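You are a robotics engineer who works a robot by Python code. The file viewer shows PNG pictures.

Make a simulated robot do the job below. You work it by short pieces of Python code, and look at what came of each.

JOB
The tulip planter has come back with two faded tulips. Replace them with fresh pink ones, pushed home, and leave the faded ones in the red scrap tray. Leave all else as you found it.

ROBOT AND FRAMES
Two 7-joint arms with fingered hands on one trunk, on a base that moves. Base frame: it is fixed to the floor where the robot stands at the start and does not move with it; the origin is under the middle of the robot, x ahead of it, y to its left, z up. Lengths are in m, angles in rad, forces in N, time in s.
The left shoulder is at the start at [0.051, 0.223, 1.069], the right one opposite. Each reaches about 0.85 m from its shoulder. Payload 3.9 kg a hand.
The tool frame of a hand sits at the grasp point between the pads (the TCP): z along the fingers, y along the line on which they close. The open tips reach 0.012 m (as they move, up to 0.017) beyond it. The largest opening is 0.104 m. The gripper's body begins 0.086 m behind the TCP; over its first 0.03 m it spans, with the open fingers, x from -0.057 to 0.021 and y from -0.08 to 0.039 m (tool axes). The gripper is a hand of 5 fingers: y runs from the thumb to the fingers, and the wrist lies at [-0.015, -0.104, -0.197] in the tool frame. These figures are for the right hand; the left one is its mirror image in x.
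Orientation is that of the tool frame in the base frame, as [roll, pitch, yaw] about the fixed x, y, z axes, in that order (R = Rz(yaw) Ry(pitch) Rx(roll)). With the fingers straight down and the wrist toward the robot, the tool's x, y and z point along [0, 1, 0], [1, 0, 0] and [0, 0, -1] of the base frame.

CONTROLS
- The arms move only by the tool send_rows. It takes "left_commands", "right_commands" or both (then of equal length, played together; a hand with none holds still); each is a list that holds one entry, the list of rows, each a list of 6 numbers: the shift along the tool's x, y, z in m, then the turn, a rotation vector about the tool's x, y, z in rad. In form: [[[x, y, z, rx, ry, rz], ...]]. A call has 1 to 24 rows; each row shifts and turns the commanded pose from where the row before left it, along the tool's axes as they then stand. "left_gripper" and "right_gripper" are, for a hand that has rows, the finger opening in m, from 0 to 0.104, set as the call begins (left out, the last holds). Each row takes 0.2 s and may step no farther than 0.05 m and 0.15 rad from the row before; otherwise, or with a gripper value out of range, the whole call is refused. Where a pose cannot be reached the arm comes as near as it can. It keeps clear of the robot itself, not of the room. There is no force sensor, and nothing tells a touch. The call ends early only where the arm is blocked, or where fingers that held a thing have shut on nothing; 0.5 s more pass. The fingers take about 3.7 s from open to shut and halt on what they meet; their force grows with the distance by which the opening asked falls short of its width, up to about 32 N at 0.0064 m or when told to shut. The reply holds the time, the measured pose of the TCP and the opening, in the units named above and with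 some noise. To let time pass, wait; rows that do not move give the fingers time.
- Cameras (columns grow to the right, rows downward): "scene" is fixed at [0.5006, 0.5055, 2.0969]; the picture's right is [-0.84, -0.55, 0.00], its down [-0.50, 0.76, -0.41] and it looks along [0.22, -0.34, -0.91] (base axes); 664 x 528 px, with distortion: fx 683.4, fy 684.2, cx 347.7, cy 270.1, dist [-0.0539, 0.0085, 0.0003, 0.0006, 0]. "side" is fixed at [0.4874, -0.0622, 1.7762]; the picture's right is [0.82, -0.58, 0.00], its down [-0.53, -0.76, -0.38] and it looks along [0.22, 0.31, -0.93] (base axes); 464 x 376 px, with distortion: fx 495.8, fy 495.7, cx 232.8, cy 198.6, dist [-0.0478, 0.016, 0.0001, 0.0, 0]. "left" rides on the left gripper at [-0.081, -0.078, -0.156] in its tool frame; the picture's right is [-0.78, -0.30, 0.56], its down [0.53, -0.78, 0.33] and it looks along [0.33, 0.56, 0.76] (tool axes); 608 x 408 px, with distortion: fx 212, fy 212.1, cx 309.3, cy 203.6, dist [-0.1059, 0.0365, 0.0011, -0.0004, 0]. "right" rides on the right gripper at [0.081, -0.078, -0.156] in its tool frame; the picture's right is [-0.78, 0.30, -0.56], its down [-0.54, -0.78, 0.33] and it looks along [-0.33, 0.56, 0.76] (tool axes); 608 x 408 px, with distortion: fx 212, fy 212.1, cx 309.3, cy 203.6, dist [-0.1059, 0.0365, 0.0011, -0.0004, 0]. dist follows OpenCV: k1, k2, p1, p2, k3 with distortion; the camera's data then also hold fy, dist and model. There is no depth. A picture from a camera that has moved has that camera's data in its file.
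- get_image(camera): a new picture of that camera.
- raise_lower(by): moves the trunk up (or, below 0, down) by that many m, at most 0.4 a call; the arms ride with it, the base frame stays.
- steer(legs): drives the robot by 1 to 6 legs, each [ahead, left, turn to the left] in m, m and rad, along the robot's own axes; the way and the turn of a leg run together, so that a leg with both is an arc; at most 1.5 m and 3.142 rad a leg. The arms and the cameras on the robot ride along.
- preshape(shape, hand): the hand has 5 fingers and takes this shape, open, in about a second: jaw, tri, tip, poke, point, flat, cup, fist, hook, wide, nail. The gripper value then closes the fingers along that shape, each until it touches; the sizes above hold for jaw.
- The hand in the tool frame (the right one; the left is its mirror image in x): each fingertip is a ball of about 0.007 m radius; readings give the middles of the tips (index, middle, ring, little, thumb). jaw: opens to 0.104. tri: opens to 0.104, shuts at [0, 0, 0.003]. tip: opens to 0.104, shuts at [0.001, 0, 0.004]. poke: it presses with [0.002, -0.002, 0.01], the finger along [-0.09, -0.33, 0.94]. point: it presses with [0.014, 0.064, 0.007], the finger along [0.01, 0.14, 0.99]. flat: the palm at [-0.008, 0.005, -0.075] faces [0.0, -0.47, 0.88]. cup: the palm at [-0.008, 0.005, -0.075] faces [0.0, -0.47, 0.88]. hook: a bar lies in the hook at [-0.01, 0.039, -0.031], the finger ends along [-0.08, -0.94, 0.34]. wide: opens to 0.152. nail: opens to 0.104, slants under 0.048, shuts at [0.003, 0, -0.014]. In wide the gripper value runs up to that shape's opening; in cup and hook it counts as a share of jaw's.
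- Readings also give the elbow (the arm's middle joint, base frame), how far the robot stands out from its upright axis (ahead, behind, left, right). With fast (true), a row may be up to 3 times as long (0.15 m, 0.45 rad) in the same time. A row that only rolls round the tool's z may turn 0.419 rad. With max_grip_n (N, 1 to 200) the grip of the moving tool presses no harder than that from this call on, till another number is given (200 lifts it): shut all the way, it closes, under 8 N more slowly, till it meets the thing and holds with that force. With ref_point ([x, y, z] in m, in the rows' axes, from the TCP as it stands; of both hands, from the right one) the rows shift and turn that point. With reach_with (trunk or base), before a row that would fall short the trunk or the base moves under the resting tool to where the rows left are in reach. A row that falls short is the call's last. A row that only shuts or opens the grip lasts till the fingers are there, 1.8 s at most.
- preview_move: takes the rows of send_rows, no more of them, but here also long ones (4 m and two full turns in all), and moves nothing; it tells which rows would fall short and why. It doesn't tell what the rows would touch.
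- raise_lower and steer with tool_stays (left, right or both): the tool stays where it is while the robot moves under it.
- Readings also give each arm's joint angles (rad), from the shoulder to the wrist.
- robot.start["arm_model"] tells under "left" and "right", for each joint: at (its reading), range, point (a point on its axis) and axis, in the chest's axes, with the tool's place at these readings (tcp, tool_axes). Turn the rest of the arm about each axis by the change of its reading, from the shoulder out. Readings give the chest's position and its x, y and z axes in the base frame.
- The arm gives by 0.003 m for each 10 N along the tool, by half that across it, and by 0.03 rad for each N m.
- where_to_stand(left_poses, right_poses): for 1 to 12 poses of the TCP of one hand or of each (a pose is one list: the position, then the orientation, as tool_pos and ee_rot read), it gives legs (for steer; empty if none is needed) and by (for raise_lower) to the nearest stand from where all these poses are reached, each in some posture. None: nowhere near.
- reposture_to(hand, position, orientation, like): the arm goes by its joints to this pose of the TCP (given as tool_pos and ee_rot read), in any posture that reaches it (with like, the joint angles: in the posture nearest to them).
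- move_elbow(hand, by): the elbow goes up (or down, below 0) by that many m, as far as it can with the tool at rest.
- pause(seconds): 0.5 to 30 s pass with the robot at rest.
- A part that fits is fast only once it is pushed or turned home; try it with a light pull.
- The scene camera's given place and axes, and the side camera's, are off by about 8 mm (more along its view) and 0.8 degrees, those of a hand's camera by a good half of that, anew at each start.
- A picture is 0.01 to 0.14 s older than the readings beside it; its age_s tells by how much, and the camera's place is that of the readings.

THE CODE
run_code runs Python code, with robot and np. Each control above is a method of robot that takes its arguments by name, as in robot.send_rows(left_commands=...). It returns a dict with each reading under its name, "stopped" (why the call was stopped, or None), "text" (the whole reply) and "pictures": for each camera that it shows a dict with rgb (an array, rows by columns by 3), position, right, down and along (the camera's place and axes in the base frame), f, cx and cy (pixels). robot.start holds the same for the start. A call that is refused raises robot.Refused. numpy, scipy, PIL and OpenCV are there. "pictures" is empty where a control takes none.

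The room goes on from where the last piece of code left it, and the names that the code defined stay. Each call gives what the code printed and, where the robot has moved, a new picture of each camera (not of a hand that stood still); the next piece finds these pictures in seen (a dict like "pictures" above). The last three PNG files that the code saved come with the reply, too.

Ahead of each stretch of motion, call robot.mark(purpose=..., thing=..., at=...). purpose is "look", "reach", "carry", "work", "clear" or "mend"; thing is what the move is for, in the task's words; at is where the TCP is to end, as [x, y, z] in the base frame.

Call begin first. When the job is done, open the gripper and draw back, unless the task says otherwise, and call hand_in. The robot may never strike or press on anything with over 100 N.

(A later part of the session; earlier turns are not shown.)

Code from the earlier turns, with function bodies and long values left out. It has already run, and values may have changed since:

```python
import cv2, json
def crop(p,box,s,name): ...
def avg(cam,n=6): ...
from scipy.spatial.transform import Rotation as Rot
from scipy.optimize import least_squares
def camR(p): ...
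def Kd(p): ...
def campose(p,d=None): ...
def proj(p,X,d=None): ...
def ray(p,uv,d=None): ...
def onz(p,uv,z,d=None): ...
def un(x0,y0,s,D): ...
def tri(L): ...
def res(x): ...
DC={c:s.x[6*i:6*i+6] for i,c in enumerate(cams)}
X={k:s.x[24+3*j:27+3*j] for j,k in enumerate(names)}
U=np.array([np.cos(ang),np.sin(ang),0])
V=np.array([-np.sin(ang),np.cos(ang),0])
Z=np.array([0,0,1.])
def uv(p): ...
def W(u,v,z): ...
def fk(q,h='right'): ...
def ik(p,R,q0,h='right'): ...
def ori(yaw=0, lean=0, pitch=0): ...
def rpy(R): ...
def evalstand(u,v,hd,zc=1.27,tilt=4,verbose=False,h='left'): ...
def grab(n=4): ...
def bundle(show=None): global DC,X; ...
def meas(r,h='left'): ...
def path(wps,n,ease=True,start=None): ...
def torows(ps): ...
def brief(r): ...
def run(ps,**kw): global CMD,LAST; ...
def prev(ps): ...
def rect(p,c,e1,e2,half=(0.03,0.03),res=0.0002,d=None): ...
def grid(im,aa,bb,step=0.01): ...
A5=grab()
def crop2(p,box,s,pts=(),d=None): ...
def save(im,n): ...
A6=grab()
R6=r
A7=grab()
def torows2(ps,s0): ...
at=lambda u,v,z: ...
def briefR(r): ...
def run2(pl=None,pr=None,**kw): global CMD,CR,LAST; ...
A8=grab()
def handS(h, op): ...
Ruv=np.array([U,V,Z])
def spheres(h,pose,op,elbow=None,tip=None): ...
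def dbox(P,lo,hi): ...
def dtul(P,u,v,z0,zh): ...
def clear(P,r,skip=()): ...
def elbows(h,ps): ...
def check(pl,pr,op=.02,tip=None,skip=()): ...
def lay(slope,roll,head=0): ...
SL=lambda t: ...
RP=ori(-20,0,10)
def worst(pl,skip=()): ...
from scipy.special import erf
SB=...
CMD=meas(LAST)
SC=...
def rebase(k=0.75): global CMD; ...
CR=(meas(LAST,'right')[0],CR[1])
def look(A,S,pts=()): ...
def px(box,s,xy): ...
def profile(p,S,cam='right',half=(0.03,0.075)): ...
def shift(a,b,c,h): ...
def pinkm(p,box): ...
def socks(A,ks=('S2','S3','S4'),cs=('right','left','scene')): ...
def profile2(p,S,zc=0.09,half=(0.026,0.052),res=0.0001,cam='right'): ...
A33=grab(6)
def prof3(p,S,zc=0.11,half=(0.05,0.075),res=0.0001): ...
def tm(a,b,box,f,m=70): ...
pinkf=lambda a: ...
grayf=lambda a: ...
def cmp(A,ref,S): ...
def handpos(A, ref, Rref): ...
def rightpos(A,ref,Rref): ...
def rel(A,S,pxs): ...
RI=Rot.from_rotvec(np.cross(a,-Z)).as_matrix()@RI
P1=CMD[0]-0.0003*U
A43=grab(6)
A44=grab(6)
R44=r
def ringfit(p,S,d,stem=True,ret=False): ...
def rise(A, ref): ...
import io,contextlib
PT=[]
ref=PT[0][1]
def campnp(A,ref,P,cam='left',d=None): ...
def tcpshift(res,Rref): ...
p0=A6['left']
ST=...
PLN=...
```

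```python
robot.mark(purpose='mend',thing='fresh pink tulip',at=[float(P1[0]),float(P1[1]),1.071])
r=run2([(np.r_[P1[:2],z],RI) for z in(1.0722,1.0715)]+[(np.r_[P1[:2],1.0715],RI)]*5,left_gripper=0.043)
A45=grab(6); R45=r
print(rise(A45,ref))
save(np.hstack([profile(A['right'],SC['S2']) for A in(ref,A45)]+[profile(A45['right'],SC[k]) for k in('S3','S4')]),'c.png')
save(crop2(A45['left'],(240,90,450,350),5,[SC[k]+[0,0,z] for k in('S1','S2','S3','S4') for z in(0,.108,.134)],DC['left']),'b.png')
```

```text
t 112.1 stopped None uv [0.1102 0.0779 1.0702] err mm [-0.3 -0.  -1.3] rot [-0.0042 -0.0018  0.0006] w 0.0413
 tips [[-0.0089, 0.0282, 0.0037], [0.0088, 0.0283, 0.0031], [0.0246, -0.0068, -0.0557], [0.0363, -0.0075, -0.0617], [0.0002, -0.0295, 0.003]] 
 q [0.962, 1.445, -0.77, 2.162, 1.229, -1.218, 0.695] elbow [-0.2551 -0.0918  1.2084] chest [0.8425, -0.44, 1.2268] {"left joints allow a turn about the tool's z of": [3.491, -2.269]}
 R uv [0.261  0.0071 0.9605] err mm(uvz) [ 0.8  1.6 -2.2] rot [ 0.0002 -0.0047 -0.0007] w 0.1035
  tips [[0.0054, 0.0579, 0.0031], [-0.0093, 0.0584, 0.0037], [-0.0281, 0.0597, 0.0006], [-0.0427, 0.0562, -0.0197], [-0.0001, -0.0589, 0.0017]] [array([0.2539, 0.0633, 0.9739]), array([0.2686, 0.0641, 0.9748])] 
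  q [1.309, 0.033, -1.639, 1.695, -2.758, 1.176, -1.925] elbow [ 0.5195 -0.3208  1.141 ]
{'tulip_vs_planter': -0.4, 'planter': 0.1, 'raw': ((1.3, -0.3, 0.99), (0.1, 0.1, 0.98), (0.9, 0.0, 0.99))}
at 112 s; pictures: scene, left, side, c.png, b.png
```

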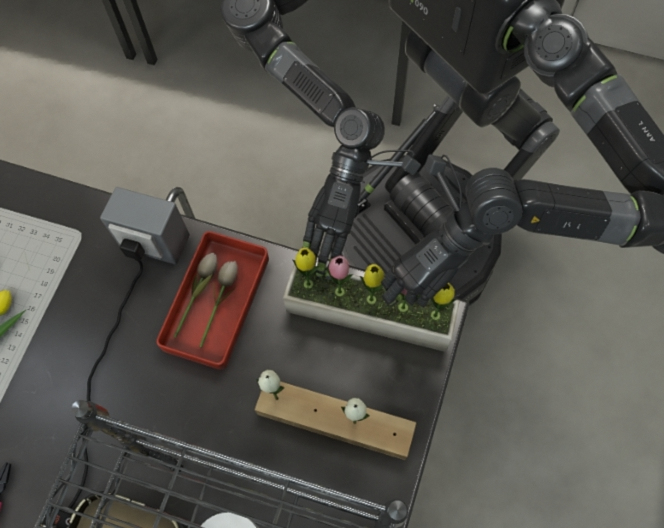

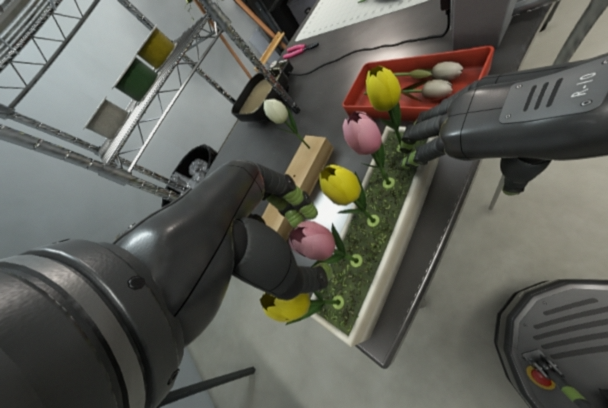

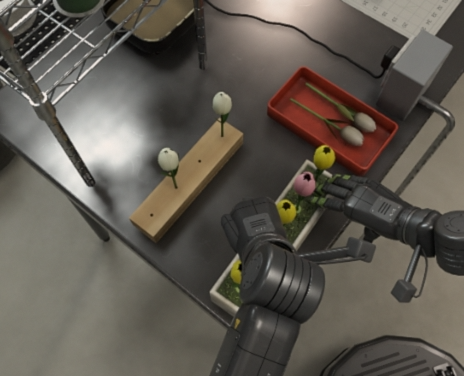

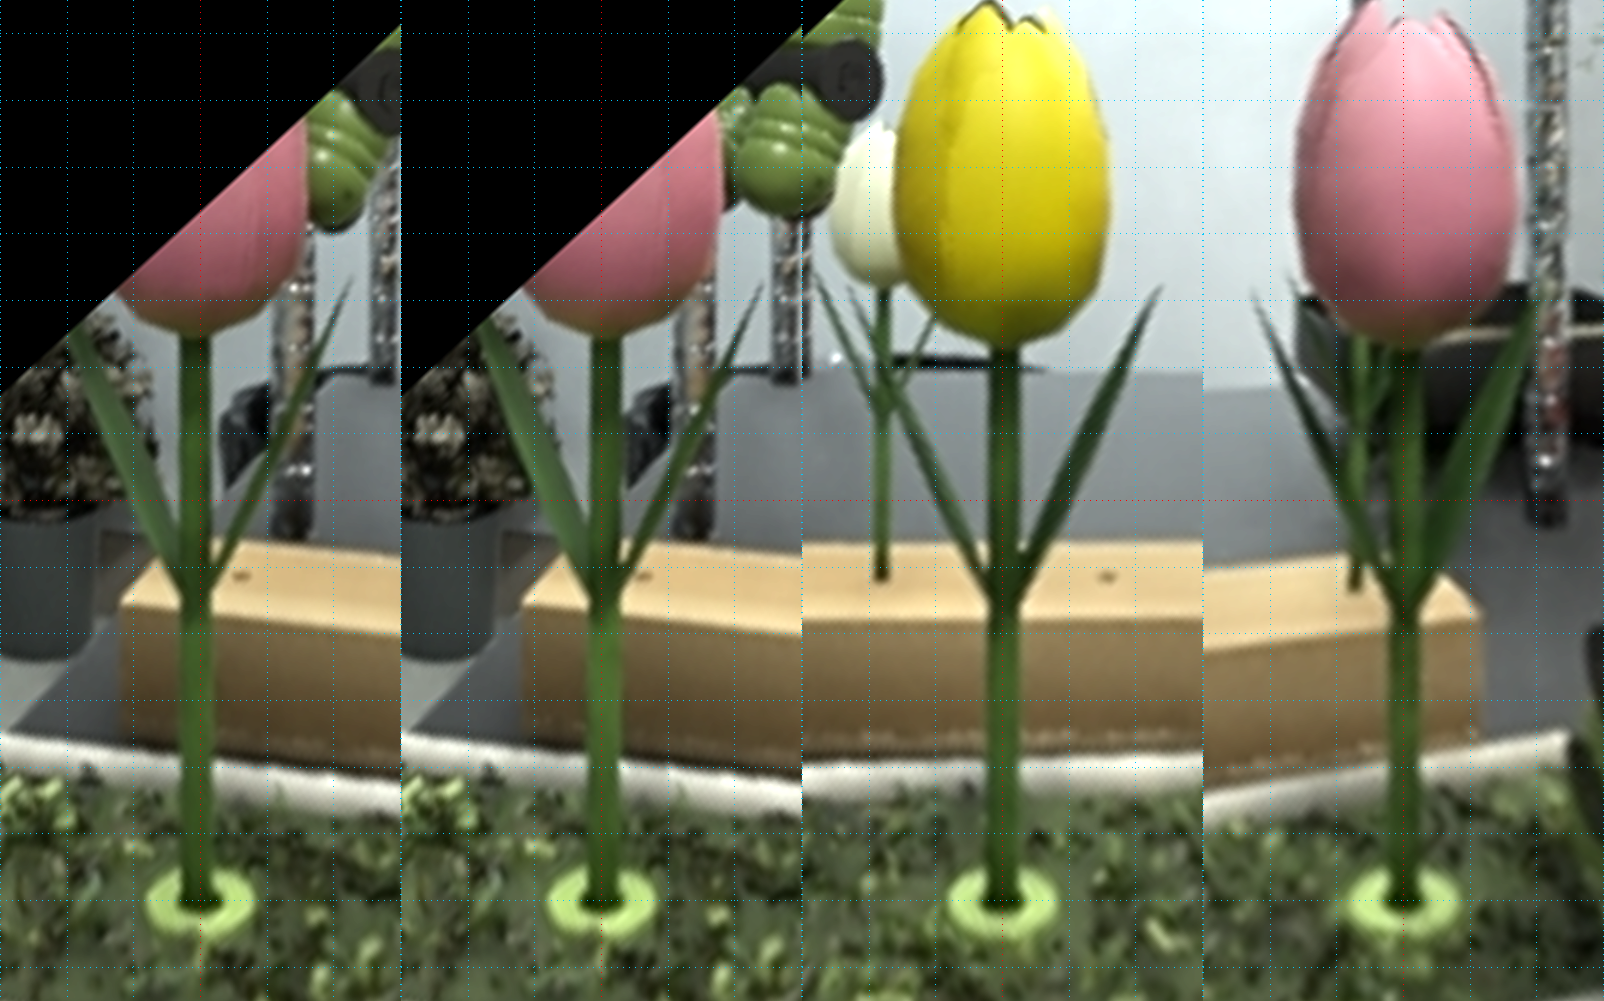

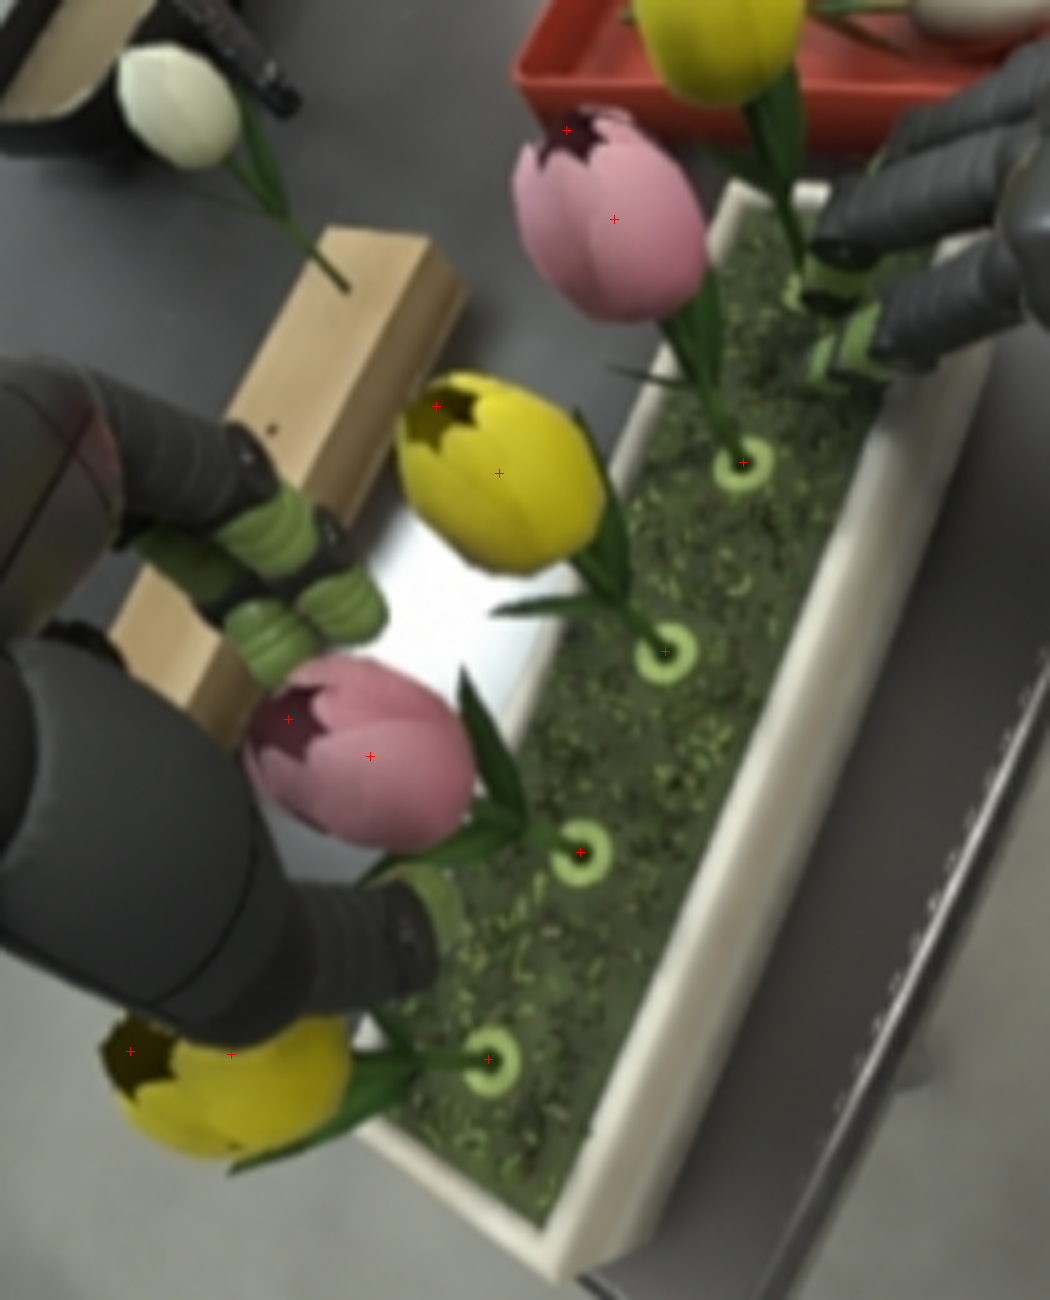

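```python
def refine(A,S):
    # camera pose from the planter's own rings and the yellow tulips
    p=A['right']; d=DC['right']; ks=('S1','S2','S3','S4')
    P=np.array([S[k] for k in ks]); q=np.array([ringfit(p,S[k],d) for k in ks])
    f=lambda x:np.r_[(proj(p,P,d+x)-q).ravel()/0.2,x[:3]/0.001,x[3:]/0.002]
    s=least_squares(f,np.zeros(6),x_scale=1e-3); print(s.x,s.fun[:8].round(1)); return d+s.x
def prof4(A,S,k,d,zc=.048,half=(.017,.056)):
    p=A['right']; w=S[k]-campose(p,d)[0]; e1=np.cross(w,Z); e1/=np.linalg.norm(e1)
    im,aa,bb=rect(p,S[k]+[0,0,zc]+0.01*e1,e1,Z,(0.019,half[1]),res=.0001,d=d)
    return grid(np.clip(im*1.4,0,255).astype(np.uint8),aa+0.01,bb)
d8=refine(A8,SB); d45=refine(A45,SC); d44=refine(A44,SC); dr=refine(ref,SC)
save(np.hstack([prof4(A8,SB,'S2',d8),prof4(A44,SC,'S2',d44),prof4(ref,SC,'S2',dr),prof4(A45,SC,'S2',d45)]),'a.png')
save(np.hstack([prof4(A8,SB,'S3',d8),prof4(A44,SC,'S3',d44),prof4(ref,SC,'S3',dr),prof4(A45,SC,'S3',d45)]),'b.png')
save(np.hstack([prof4(A8,SB,'S4',d8),prof4(A33,SC,'S4',refine(A33,SC)),prof4(ref,SC,'S4',dr),prof4(A45,SC,'S4',d45)]),'c.png')
print(handpos(A45,A44,R44),'free would be',5.52-3.0)
```

```text
[-0.0001  0.0014 -0.0009  0.0005  0.0003 -0.0037] [-1.   0.3  0.3  0.6  0.4  0.   0.6 -0.8]
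[-0.0012  0.0001 -0.0004 -0.0001 -0.0003 -0.0013] [ 0.1  0.6 -0.7 -0.5 -0.2 -0.4  0.5  0.3]
[-0.0012  0.001  -0.0004 -0.0004  0.0002 -0.003 ] [-0.1  0.8 -1.  -0.3  0.1 -0.5  0.8  0. ]
[-0.0012  0.0001 -0.0004 -0.0002 -0.0001 -0.0014] [ 0.3  0.6 -1.1 -0.5 -0.2 -0.4  0.7  0.3]
[-0.0003 -0.0005 -0.      0.0003  0.0006 -0.0011] [ 0.2  0.6 -0.8 -0.5 -0.  -0.5  0.5  0.2]
(array([-0.56,  0.35,  1.85]), np.float64(0.09), 31) free would be 2.5199999999999996
at 112 s; pictures: a.png, b.png, c.png
```

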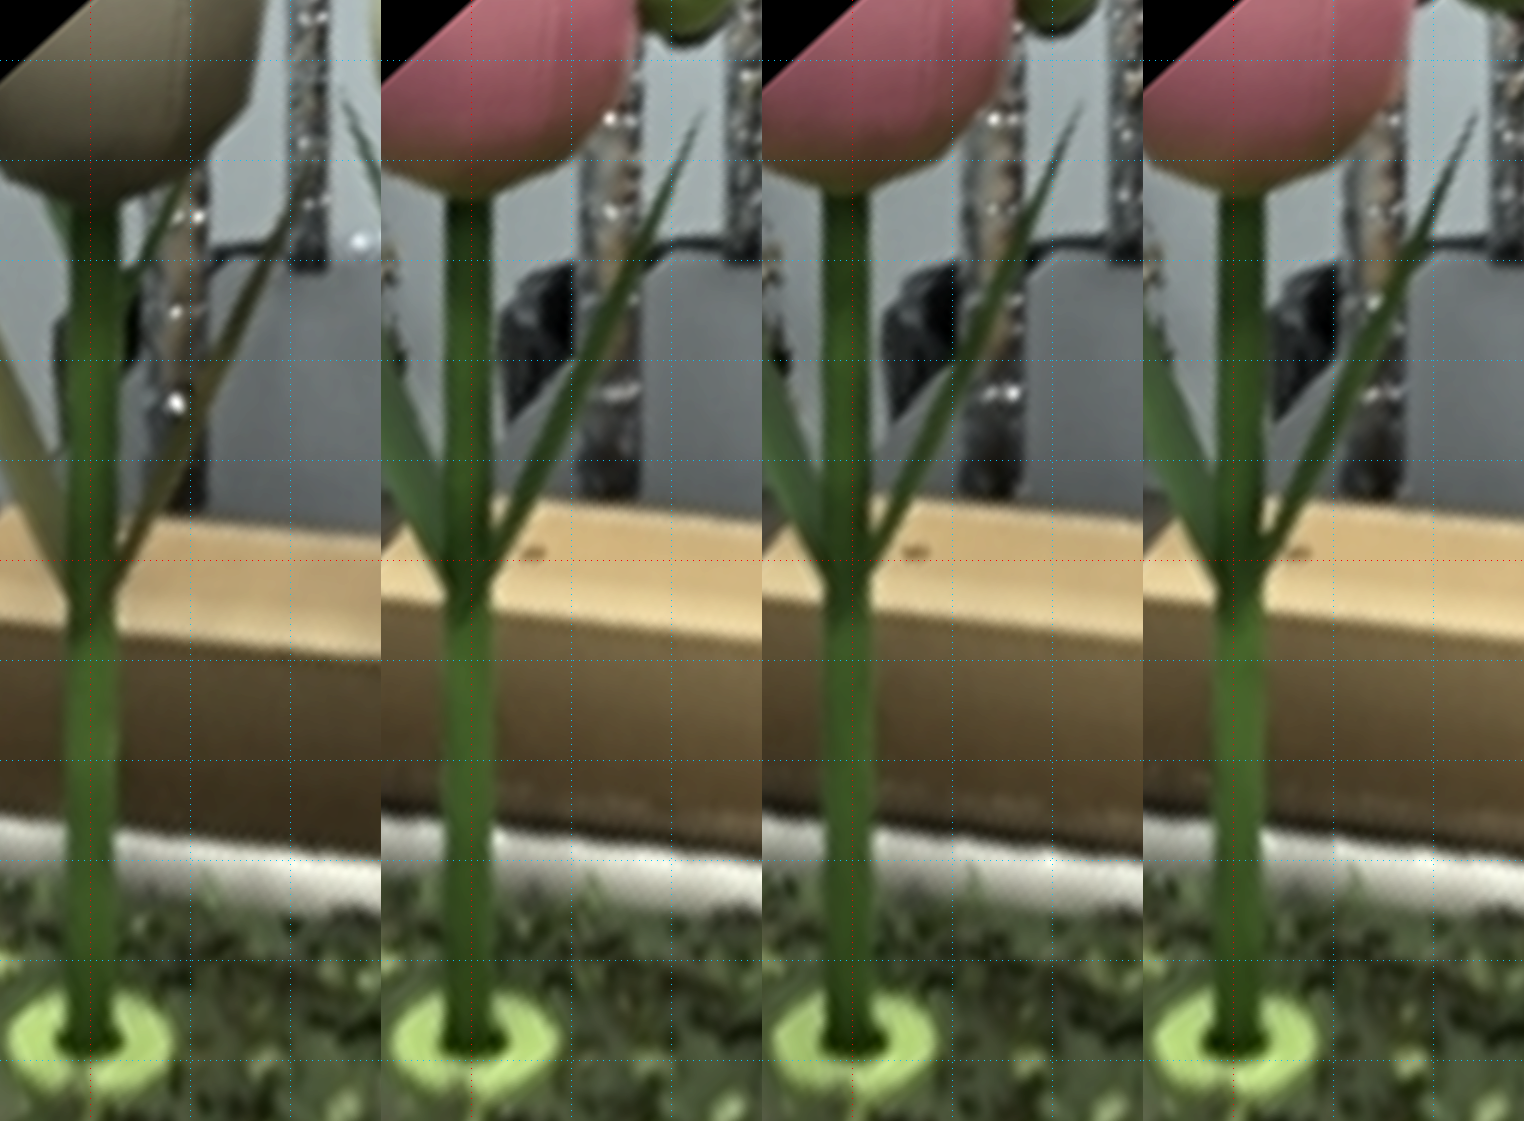

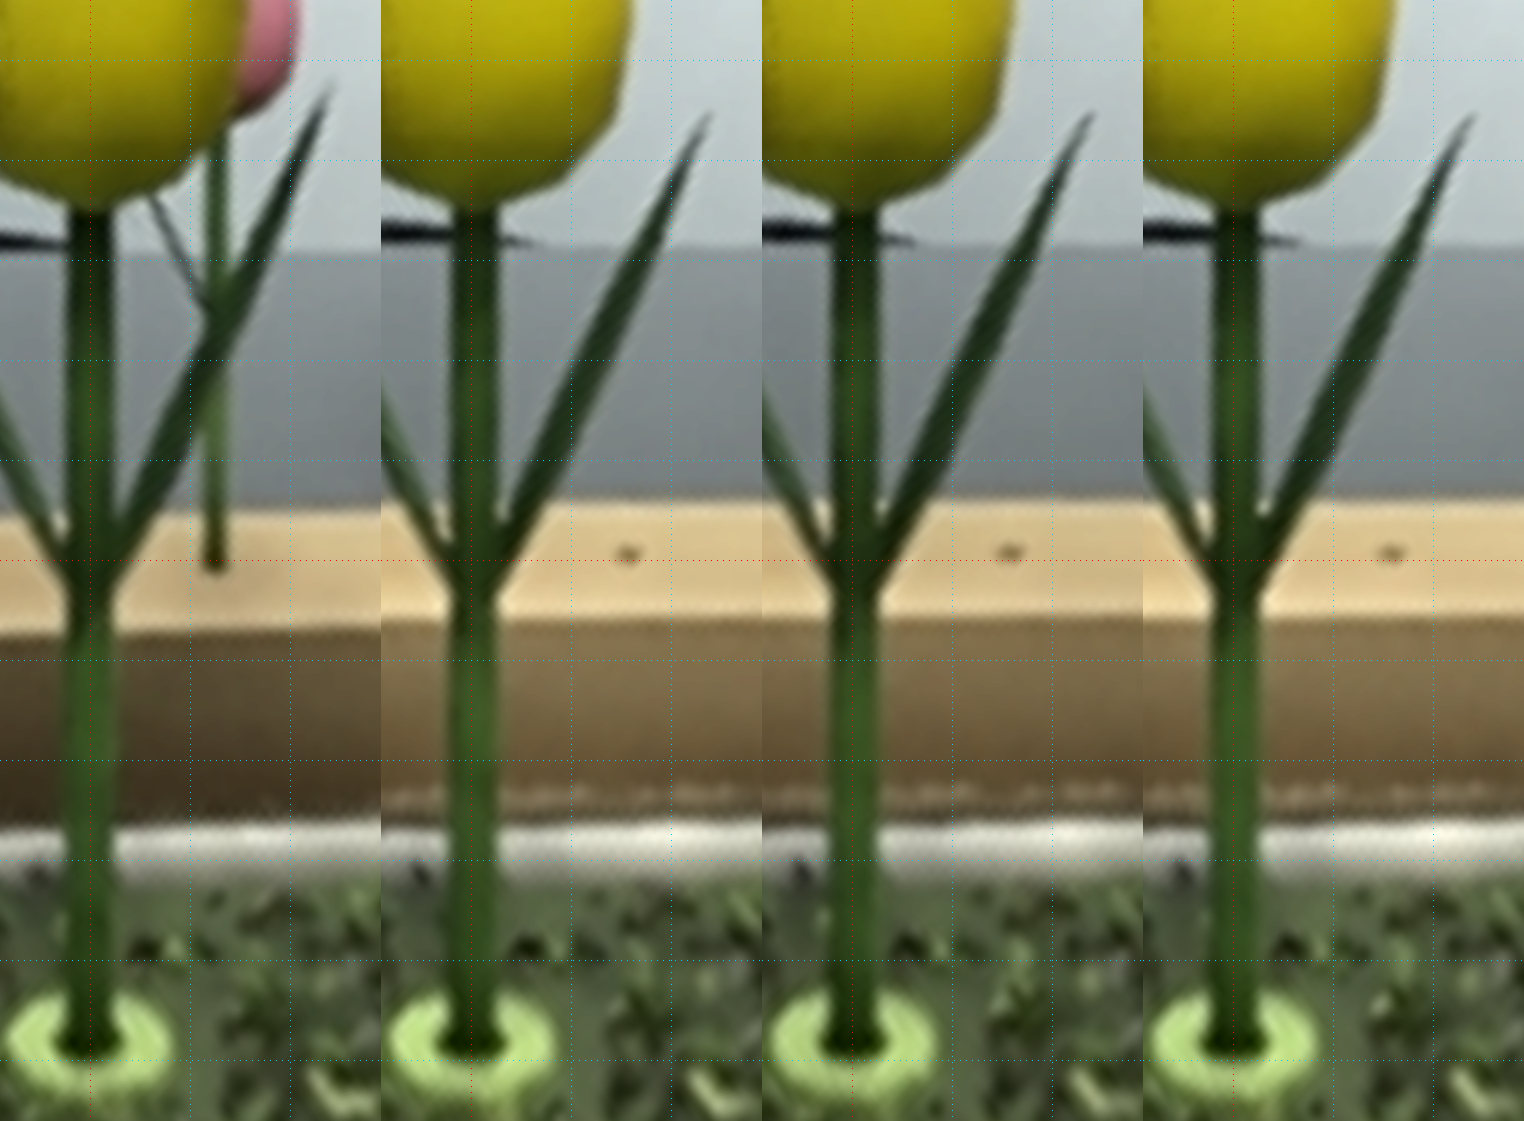

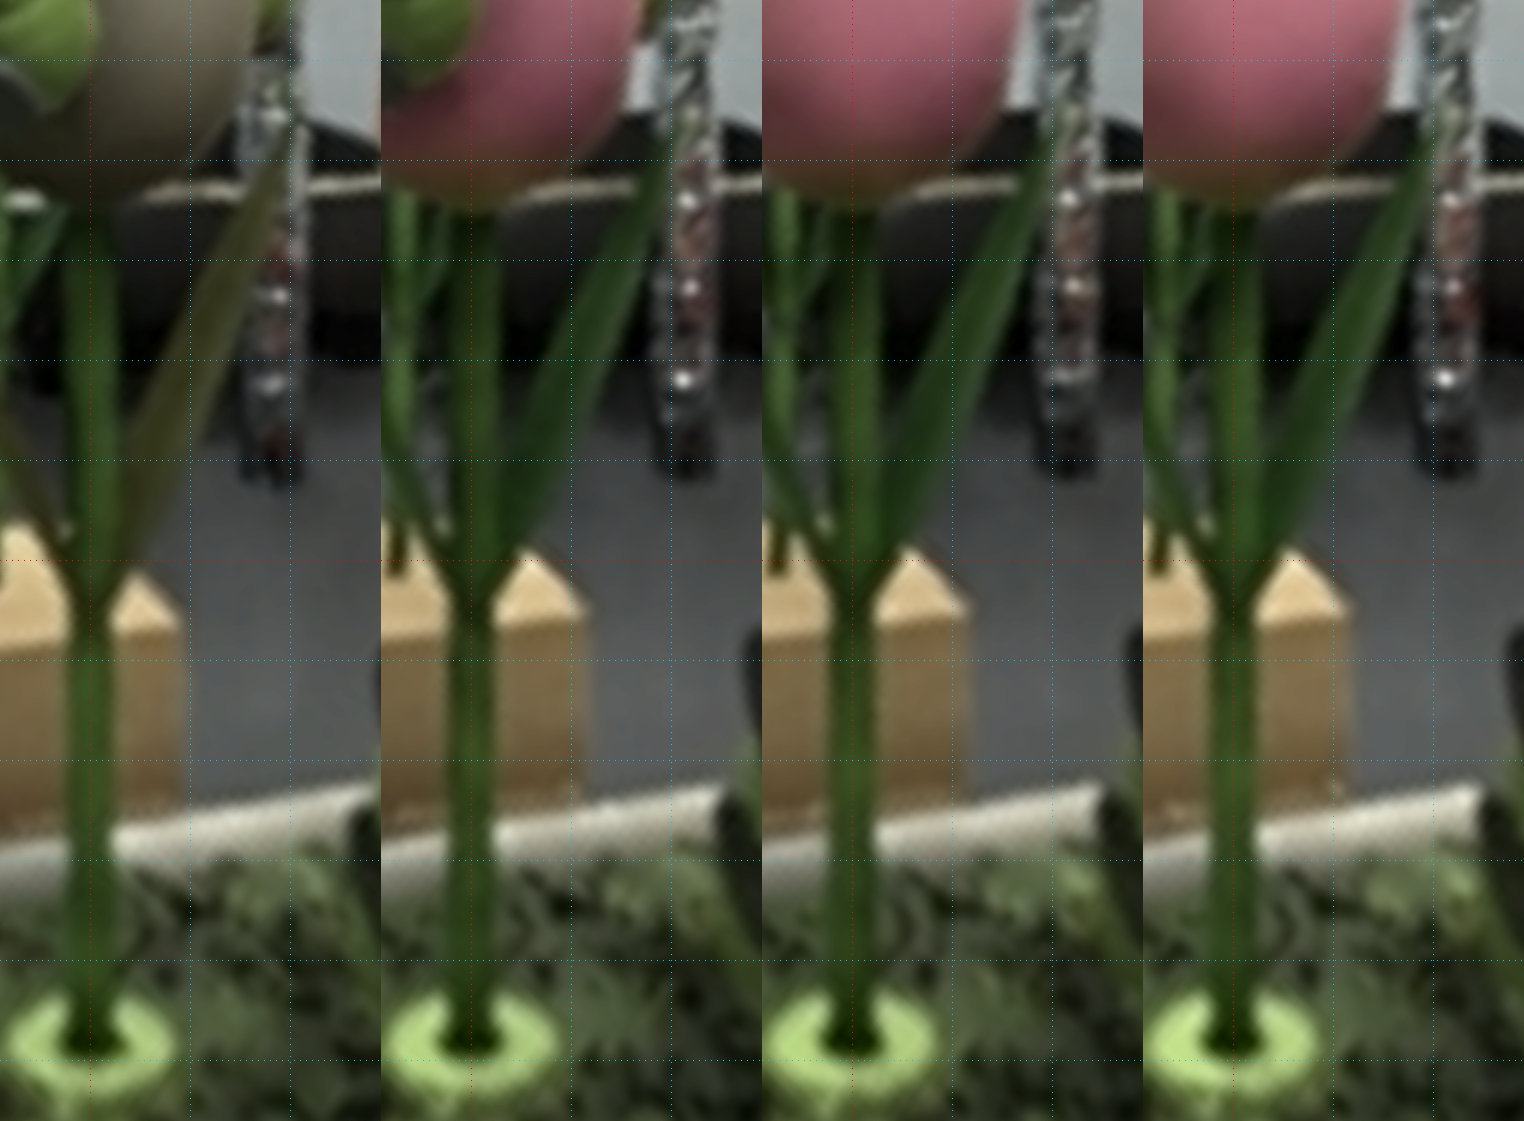

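```python
P3=P1+0.0008*U-0.0003*V
robot.mark(purpose='work',thing='fresh pink tulip',at=[float(P3[0]),float(P3[1]),1.068])
r=run2([(np.r_[P3[:2],1.0715],RI)]*2,left_gripper=0.0,max_grip_n=24)
A46=grab(4); R46=r
assert 0.018<r['left_grip_width']<0.03
r=run2([(np.r_[P3[:2],z],RI) for z in(1.0695,1.067,1.0645,1.0622,1.0622,1.0622)])
A47=grab(6); R47=r
print(handpos(A47,A46,R46),'commanded -9.3'); print(rise(A47,A45))
save(np.hstack([prof4(A8,SB,'S2',d8),prof4(A45,SC,'S2',d45),prof4(A46,SC,'S2',refine(A46,SC)),prof4(A47,SC,'S2',refine(A47,SC))]),'a.png')
```

```text
t 114.1 stopped None uv [0.1119 0.0771 1.0701] err mm [ 0.6 -0.3 -1.4] rot [-0.0042 -0.0018  0.0006] w 0.0246
 tips [[-0.0086, 0.0175, 0.0034], [0.0091, 0.0158, 0.0044], [0.025, -0.0079, -0.0621], [0.0354, -0.0075, -0.0662], [-0.0001, -0.0219, 0.0036]] 
 q [0.962, 1.442, -0.771, 2.164, 1.227, -1.22, 0.698] elbow [-0.2514 -0.0898  1.2079] chest [0.8425, -0.44, 1.2268] {"left joints allow a turn about the tool's z of": [3.491, -2.269]}
 R uv [0.261  0.0071 0.9605] err mm(uvz) [ 0.8  1.6 -2.2] rot [ 0.0002 -0.0047 -0.0007] w 0.1035
  tips [[0.0054, 0.0579, 0.0031], [-0.0093, 0.0584, 0.0037], [-0.0281, 0.0597, 0.0006], [-0.0427, 0.0562, -0.0197], [-0.0001, -0.0589, 0.0017]] [array([0.2539, 0.0633, 0.9739]), array([0.2686, 0.0641, 0.9748])] 
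  q [1.309, 0.033, -1.639, 1.695, -2.758, 1.176, -1.925] elbow [ 0.5195 -0.3208  1.141 ]
t 115.4 stopped None uv [0.1109 0.078  1.068 ] err mm [-0.6  0.2  5.8] rot [ 0.0018 -0.003   0.0038] w 0.022
 tips [[-0.0086, 0.0164, 0.0046], [0.0091, 0.0158, 0.0044], [0.0247, -0.0044, -0.0643], [0.037, -0.0057, -0.0704], [0.0001, -0.022, 0.0019]] 
 q [0.951, 1.445, -0.775, 2.162, 1.216, -1.201, 0.7] elbow [-0.2528 -0.092   1.2066] chest [0.8448, -0.442, 1.2279] {"left joints allow a turn about the tool's z of": [3.491, -2.269]}
 R uv [0.2602 0.0045 0.9614] err mm(uvz) [-0.  -1.  -1.3] rot [ 0.0002 -0.0047  0.0013] w 0.1035
  tips [[0.0054, 0.0579, 0.0031], [-0.0093, 0.0584, 0.0037], [-0.0281, 0.0597, 0.0006], [-0.0427, 0.0562, -0.0197], [-0.0001, -0.0589, 0.0017]] [array([0.253 , 0.0607, 0.9748]), array([0.2676, 0.0615, 0.9757])] 
  q [1.309, 0.031, -1.639, 1.693, -2.758, 1.176, -1.927] elbow [ 0.5176 -0.3186  1.1397]
(array([-0.38,  1.02, -2.05]), np.float64(0.1), 31) commanded -9.3
{'tulip_vs_planter': -1.4, 'planter': 0.2, 'raw': ((1.0, -1.4, 0.99), (0.8, 0.0, 0.98), (1.4, -0.2, 0.99))}
[-0.0012  0.0001 -0.0004 -0.0001 -0.0003 -0.0013] [ 0.2  0.5 -0.7 -0.5 -0.2 -0.4  0.5  0.2]
[-0.0009  0.0007 -0.0003 -0.0003  0.0004 -0.0027] [-0.1  0.8 -0.8 -0.2  0.  -0.7  0.8  0.1]
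at 115 s; pictures: scene, left, side, a.png
```

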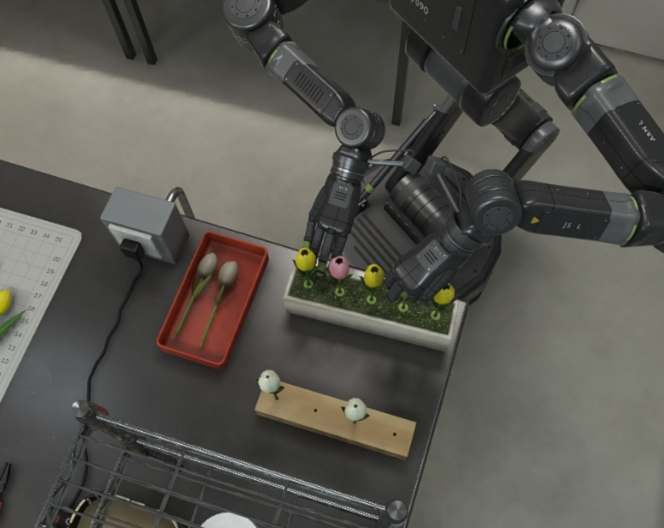

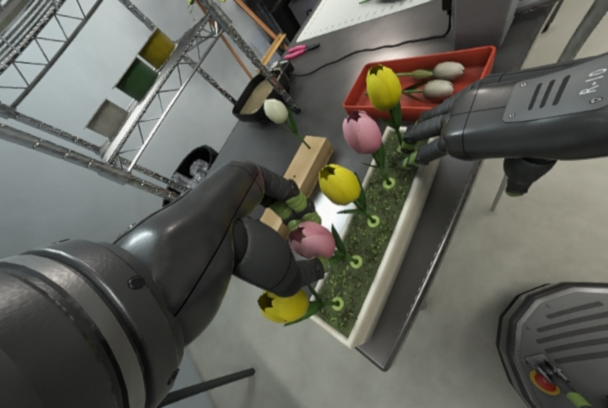

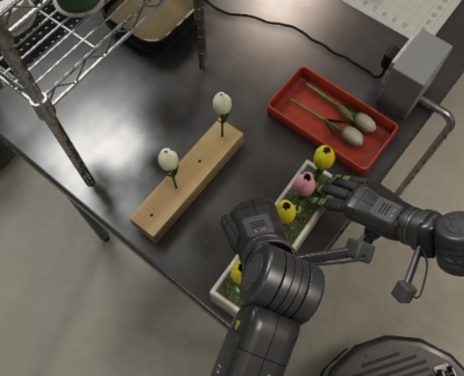

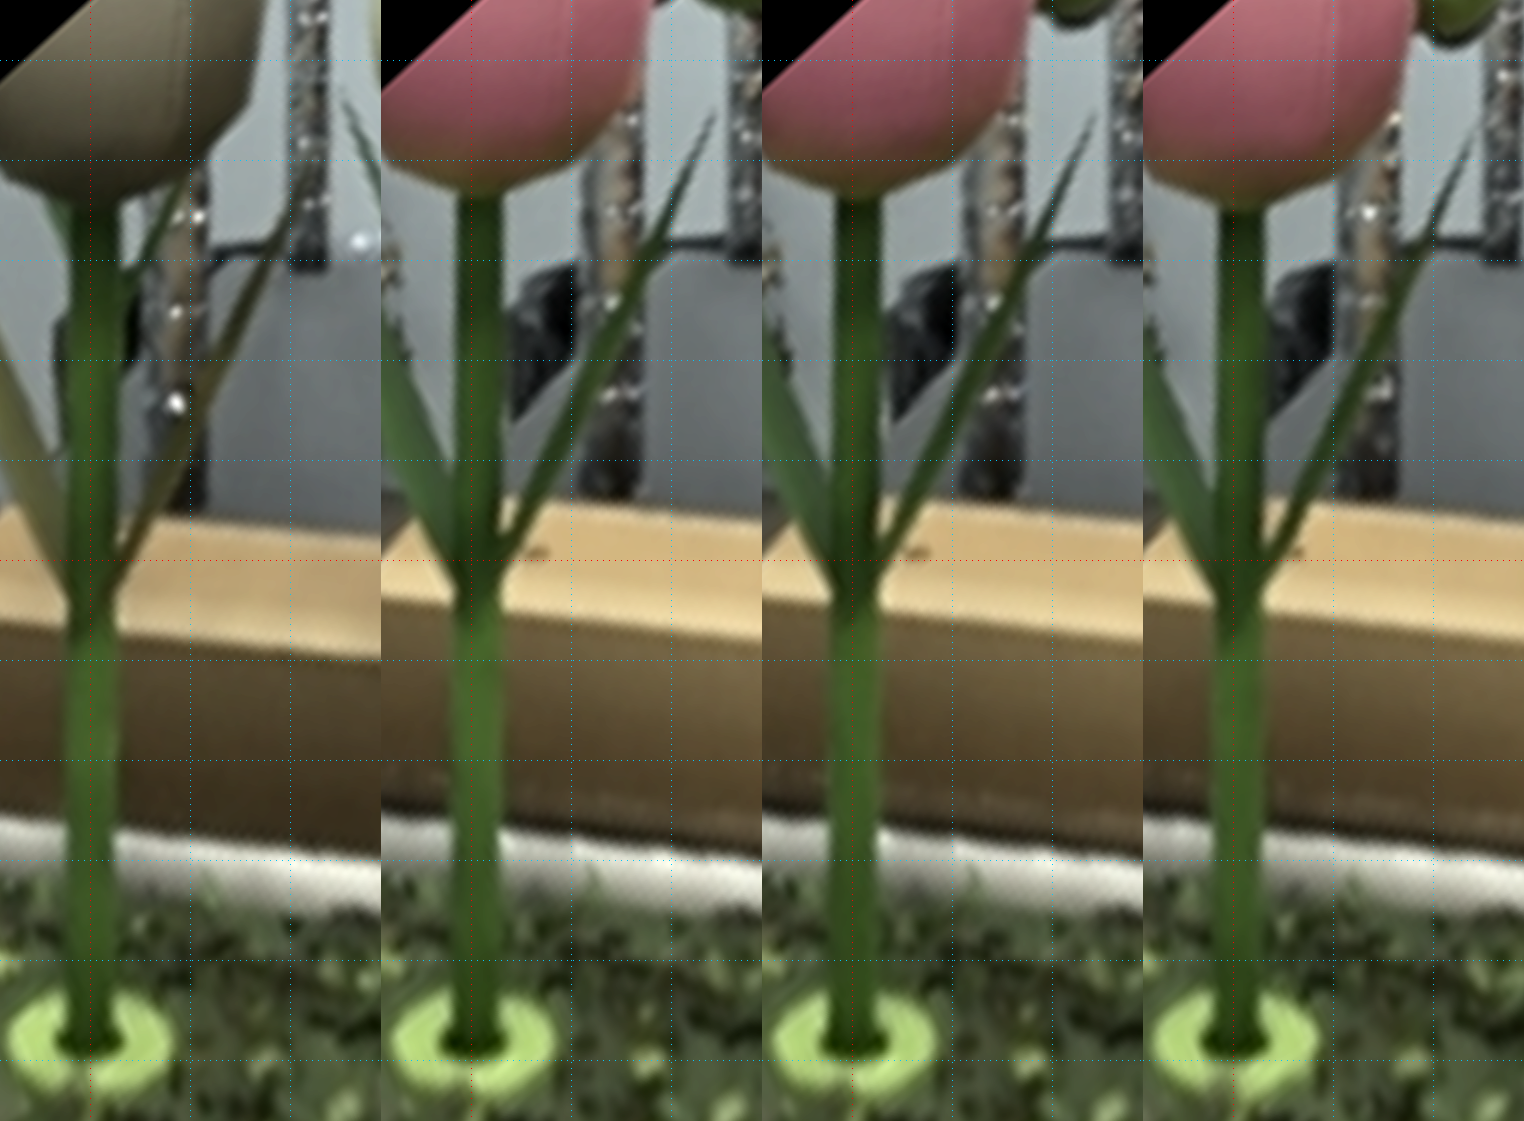

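```python
robot.mark(purpose="work",thing="second fresh pink tulip (light check pull)",at=[float(P3[0]),float(P3[1]),1.0735])
pl=[(np.r_[P3[:2],z],RI) for z in (1.066,1.069,1.071,1.0725,1.0735)]
r=run2(pl)
A48=grab(4); R48=r
print(rise(A48,A47))
```

```text
t 116.9 stopped None uv [0.1118 0.0789 1.0706] err mm [ 0.   1.4 -2.9] rot [-0.006  -0.001   0.0005] w 0.0211
 tips [[-0.0086, 0.0164, 0.0046], [0.0091, 0.0158, 0.0044], [0.0247, -0.0044, -0.0643], [0.037, -0.0057, -0.0704], [0.0009, -0.0219, 0.003]] 
 q [0.962, 1.436, -0.766, 2.159, 1.227, -1.227, 0.695] elbow [-0.2546 -0.0909  1.2053] chest [0.8438, -0.4393, 1.2288] {"left joints allow a turn about the tool's z of": [3.491, -2.269]}
 R uv [0.2615 0.0062 0.9609] err mm(uvz) [ 1.3  0.7 -1.8] rot [ 0.0002 -0.0047 -0.0007] w 0.1035
  tips [[0.0054, 0.0579, 0.0031], [-0.0093, 0.0584, 0.0037], [-0.0281, 0.0597, 0.0006], [-0.0427, 0.0562, -0.0197], [-0.0001, -0.0589, 0.0017]] [array([0.2544, 0.0624, 0.9743]), array([0.2691, 0.0632, 0.9752])] 
  q [1.311, 0.033, -1.639, 1.695, -2.758, 1.176, -1.925] elbow [ 0.5202 -0.3207  1.1392]
{'tulip_vs_planter': 0.1, 'planter': 1.4, 'raw': ((-0.7, 1.7, 0.99), (-0.9, 1.6, 0.98), (-1.4, 0.2, 0.99))}
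at 117 s; pictures: scene, side
```

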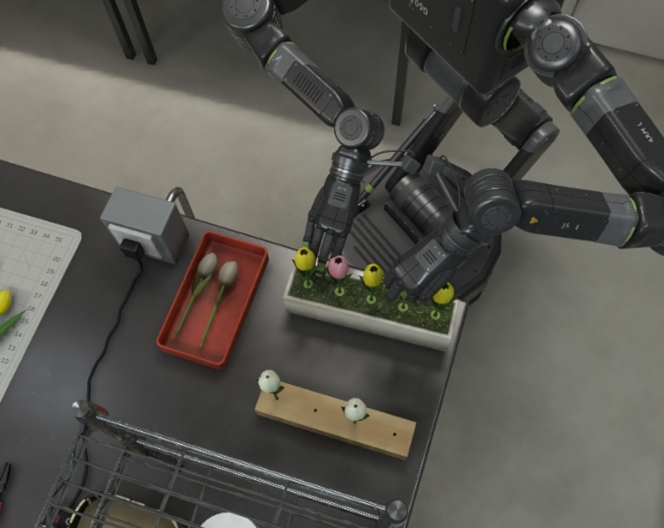

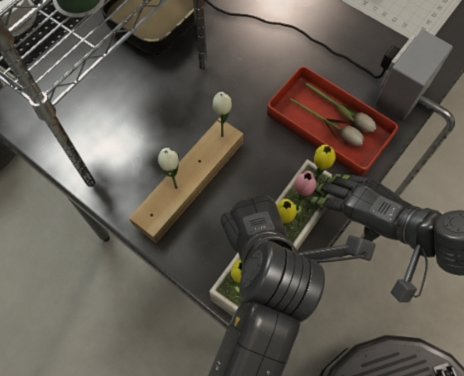

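```python
d=refine(A48,SC)
ims=[prof4(A47,SC,'S2',refine(A47,SC)),prof4(A48,SC,'S2',d),prof4(A48,SC,'S3',d),prof4(A48,SC,'S4',d)]
save(np.hstack([np.asarray(i) for i in ims]),'prof.png')
print(uv(CMD[0]),uv(CR[0]), Rot.from_matrix(RP).as_euler('xyz'))
save(A48['right']['rgb'],'r.png'); save(A48['left']['rgb'],'l.png')
```

```text
[-0.0022  0.0008  0.0018  0.0001  0.0018 -0.0075] [-0.4  2.  -1.1 -0.1 -0.2 -1.   1.5 -1.2]
[-0.0009  0.0007 -0.0003 -0.0003  0.0004 -0.0027] [-0.1  0.8 -0.8 -0.2  0.  -0.7  0.8  0.1]
[0.1114 0.0776 1.0735] [0.2602 0.0055 0.9627] [2.9671 0.     3.0874]
at 117 s; pictures: prof.png, r.png, l.png
```

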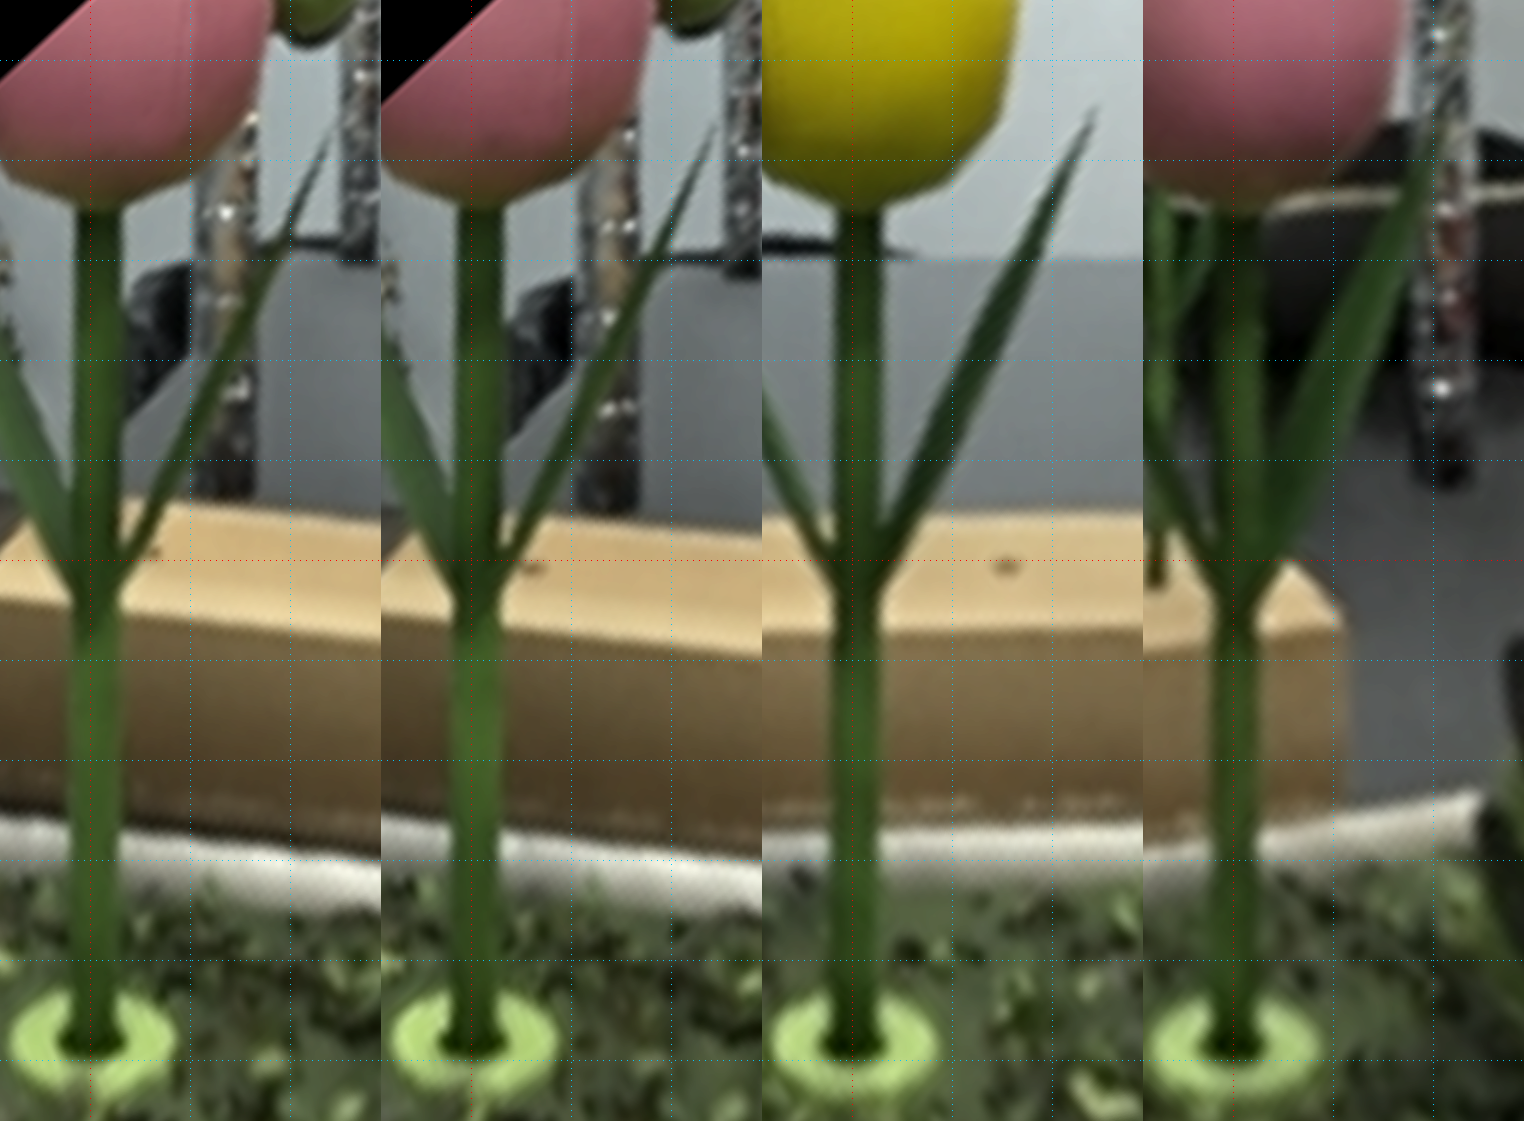

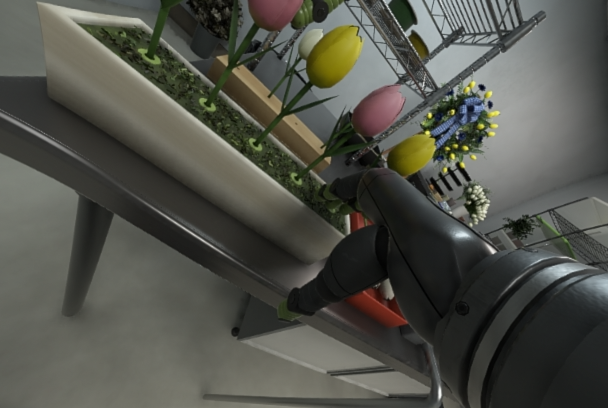

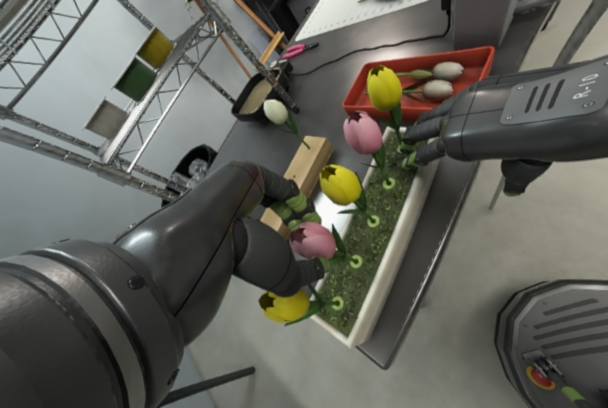

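```python
robot.mark(purpose="clear",thing="second fresh pink tulip",at=[float(P3[0]),float(P3[1]),1.069])
r=run2([(np.r_[P3[:2],z],RI) for z in (1.0715,1.070,1.069)])
r=run2([(np.r_[P3[:2],1.069],RI)],left_gripper=0.054)
A49=grab(4); R49=r
print(rise(A49,A47))
d=refine(A49,SC)
ims=[prof4(A49,SC,k,d) for k in ('S2','S3','S4')]
save(np.hstack([np.asarray(i) for i in ims]),'prof.png')
save(A49['left']['rgb'],'l.png')
```

```text
t 117.8 stopped None uv [0.1109 0.0778 1.0685] err mm [-0.5  0.1 -0.5] rot [-0.0042 -0.0018  0.0006] w 0.0239
 tips [[-0.0089, 0.0172, 0.0023], [0.0091, 0.0158, 0.0044], [0.0247, -0.0044, -0.0643], [0.037, -0.0057, -0.0704], [0.0003, -0.0215, 0.0016]] 
 q [0.956, 1.44, -0.77, 2.162, 1.222, -1.216, 0.696] elbow [-0.2534 -0.0897  1.2038] chest [0.8436, -0.4396, 1.2289] {"left joints allow a turn about the tool's z of": [3.491, -2.269]}
 R uv [0.2611 0.006  0.9609] err mm(uvz) [ 0.9  0.5 -1.8] rot [ 0.0002 -0.0047 -0.0007] w 0.1035
  tips [[0.0054, 0.0579, 0.0031], [-0.0093, 0.0584, 0.0037], [-0.0281, 0.0597, 0.0006], [-0.0427, 0.0562, -0.0197], [-0.0001, -0.0589, 0.0017]] [array([0.254 , 0.0622, 0.9743]), array([0.2687, 0.063 , 0.9752])] 
  q [1.309, 0.033, -1.639, 1.695, -2.758, 1.176, -1.925] elbow [ 0.5202 -0.3207  1.1392]
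t 119.6 stopped None uv [0.111  0.0773 1.0683] err mm [-0.3 -0.4 -0.7] rot [-0.0042 -0.0018  0.0006] w 0.0533
 tips [[-0.0086, 0.0334, 0.0041], [0.009, 0.0346, 0.0039], [0.0256, -0.0063, -0.0564], [0.0359, -0.0081, -0.0623], [-0.0007, -0.0351, 0.0025]] 
 q [0.955, 1.44, -0.77, 2.162, 1.222, -1.216, 0.698] elbow [-0.2534 -0.0897  1.2038] chest [0.8438, -0.4398, 1.2288] {"left joints allow a turn about the tool's z of": [3.491, -2.269]}
 R uv [0.2611 0.0059 0.9609] err mm(uvz) [ 0.9  0.4 -1.8] rot [ 0.0002 -0.0047 -0.0007] w 0.1035
  tips [[0.0054, 0.0579, 0.0031], [-0.0093, 0.0584, 0.0037], [-0.0281, 0.0597, 0.0006], [-0.0427, 0.0562, -0.0197], [-0.0001, -0.0589, 0.0017]] [array([0.254 , 0.0621, 0.9743]), array([0.2687, 0.0629, 0.9752])] 
  q [1.309, 0.033, -1.639, 1.695, -2.758, 1.176, -1.925] elbow [ 0.5202 -0.3207  1.1392]
{'tulip_vs_planter': 0.2, 'planter': -0.1, 'raw': ((-0.7, 0.2, 1.0), (-0.5, 0.0, 0.99), (-0.7, 0.1, 1.0))}
[-0.0012  0.0002  0.0011 -0.0002  0.0007 -0.003 ] [ 0.1  0.9 -0.7 -0.1 -0.1 -0.7  0.6 -0.3]
at 120 s; pictures: scene, left, side, prof.png, l.png
```

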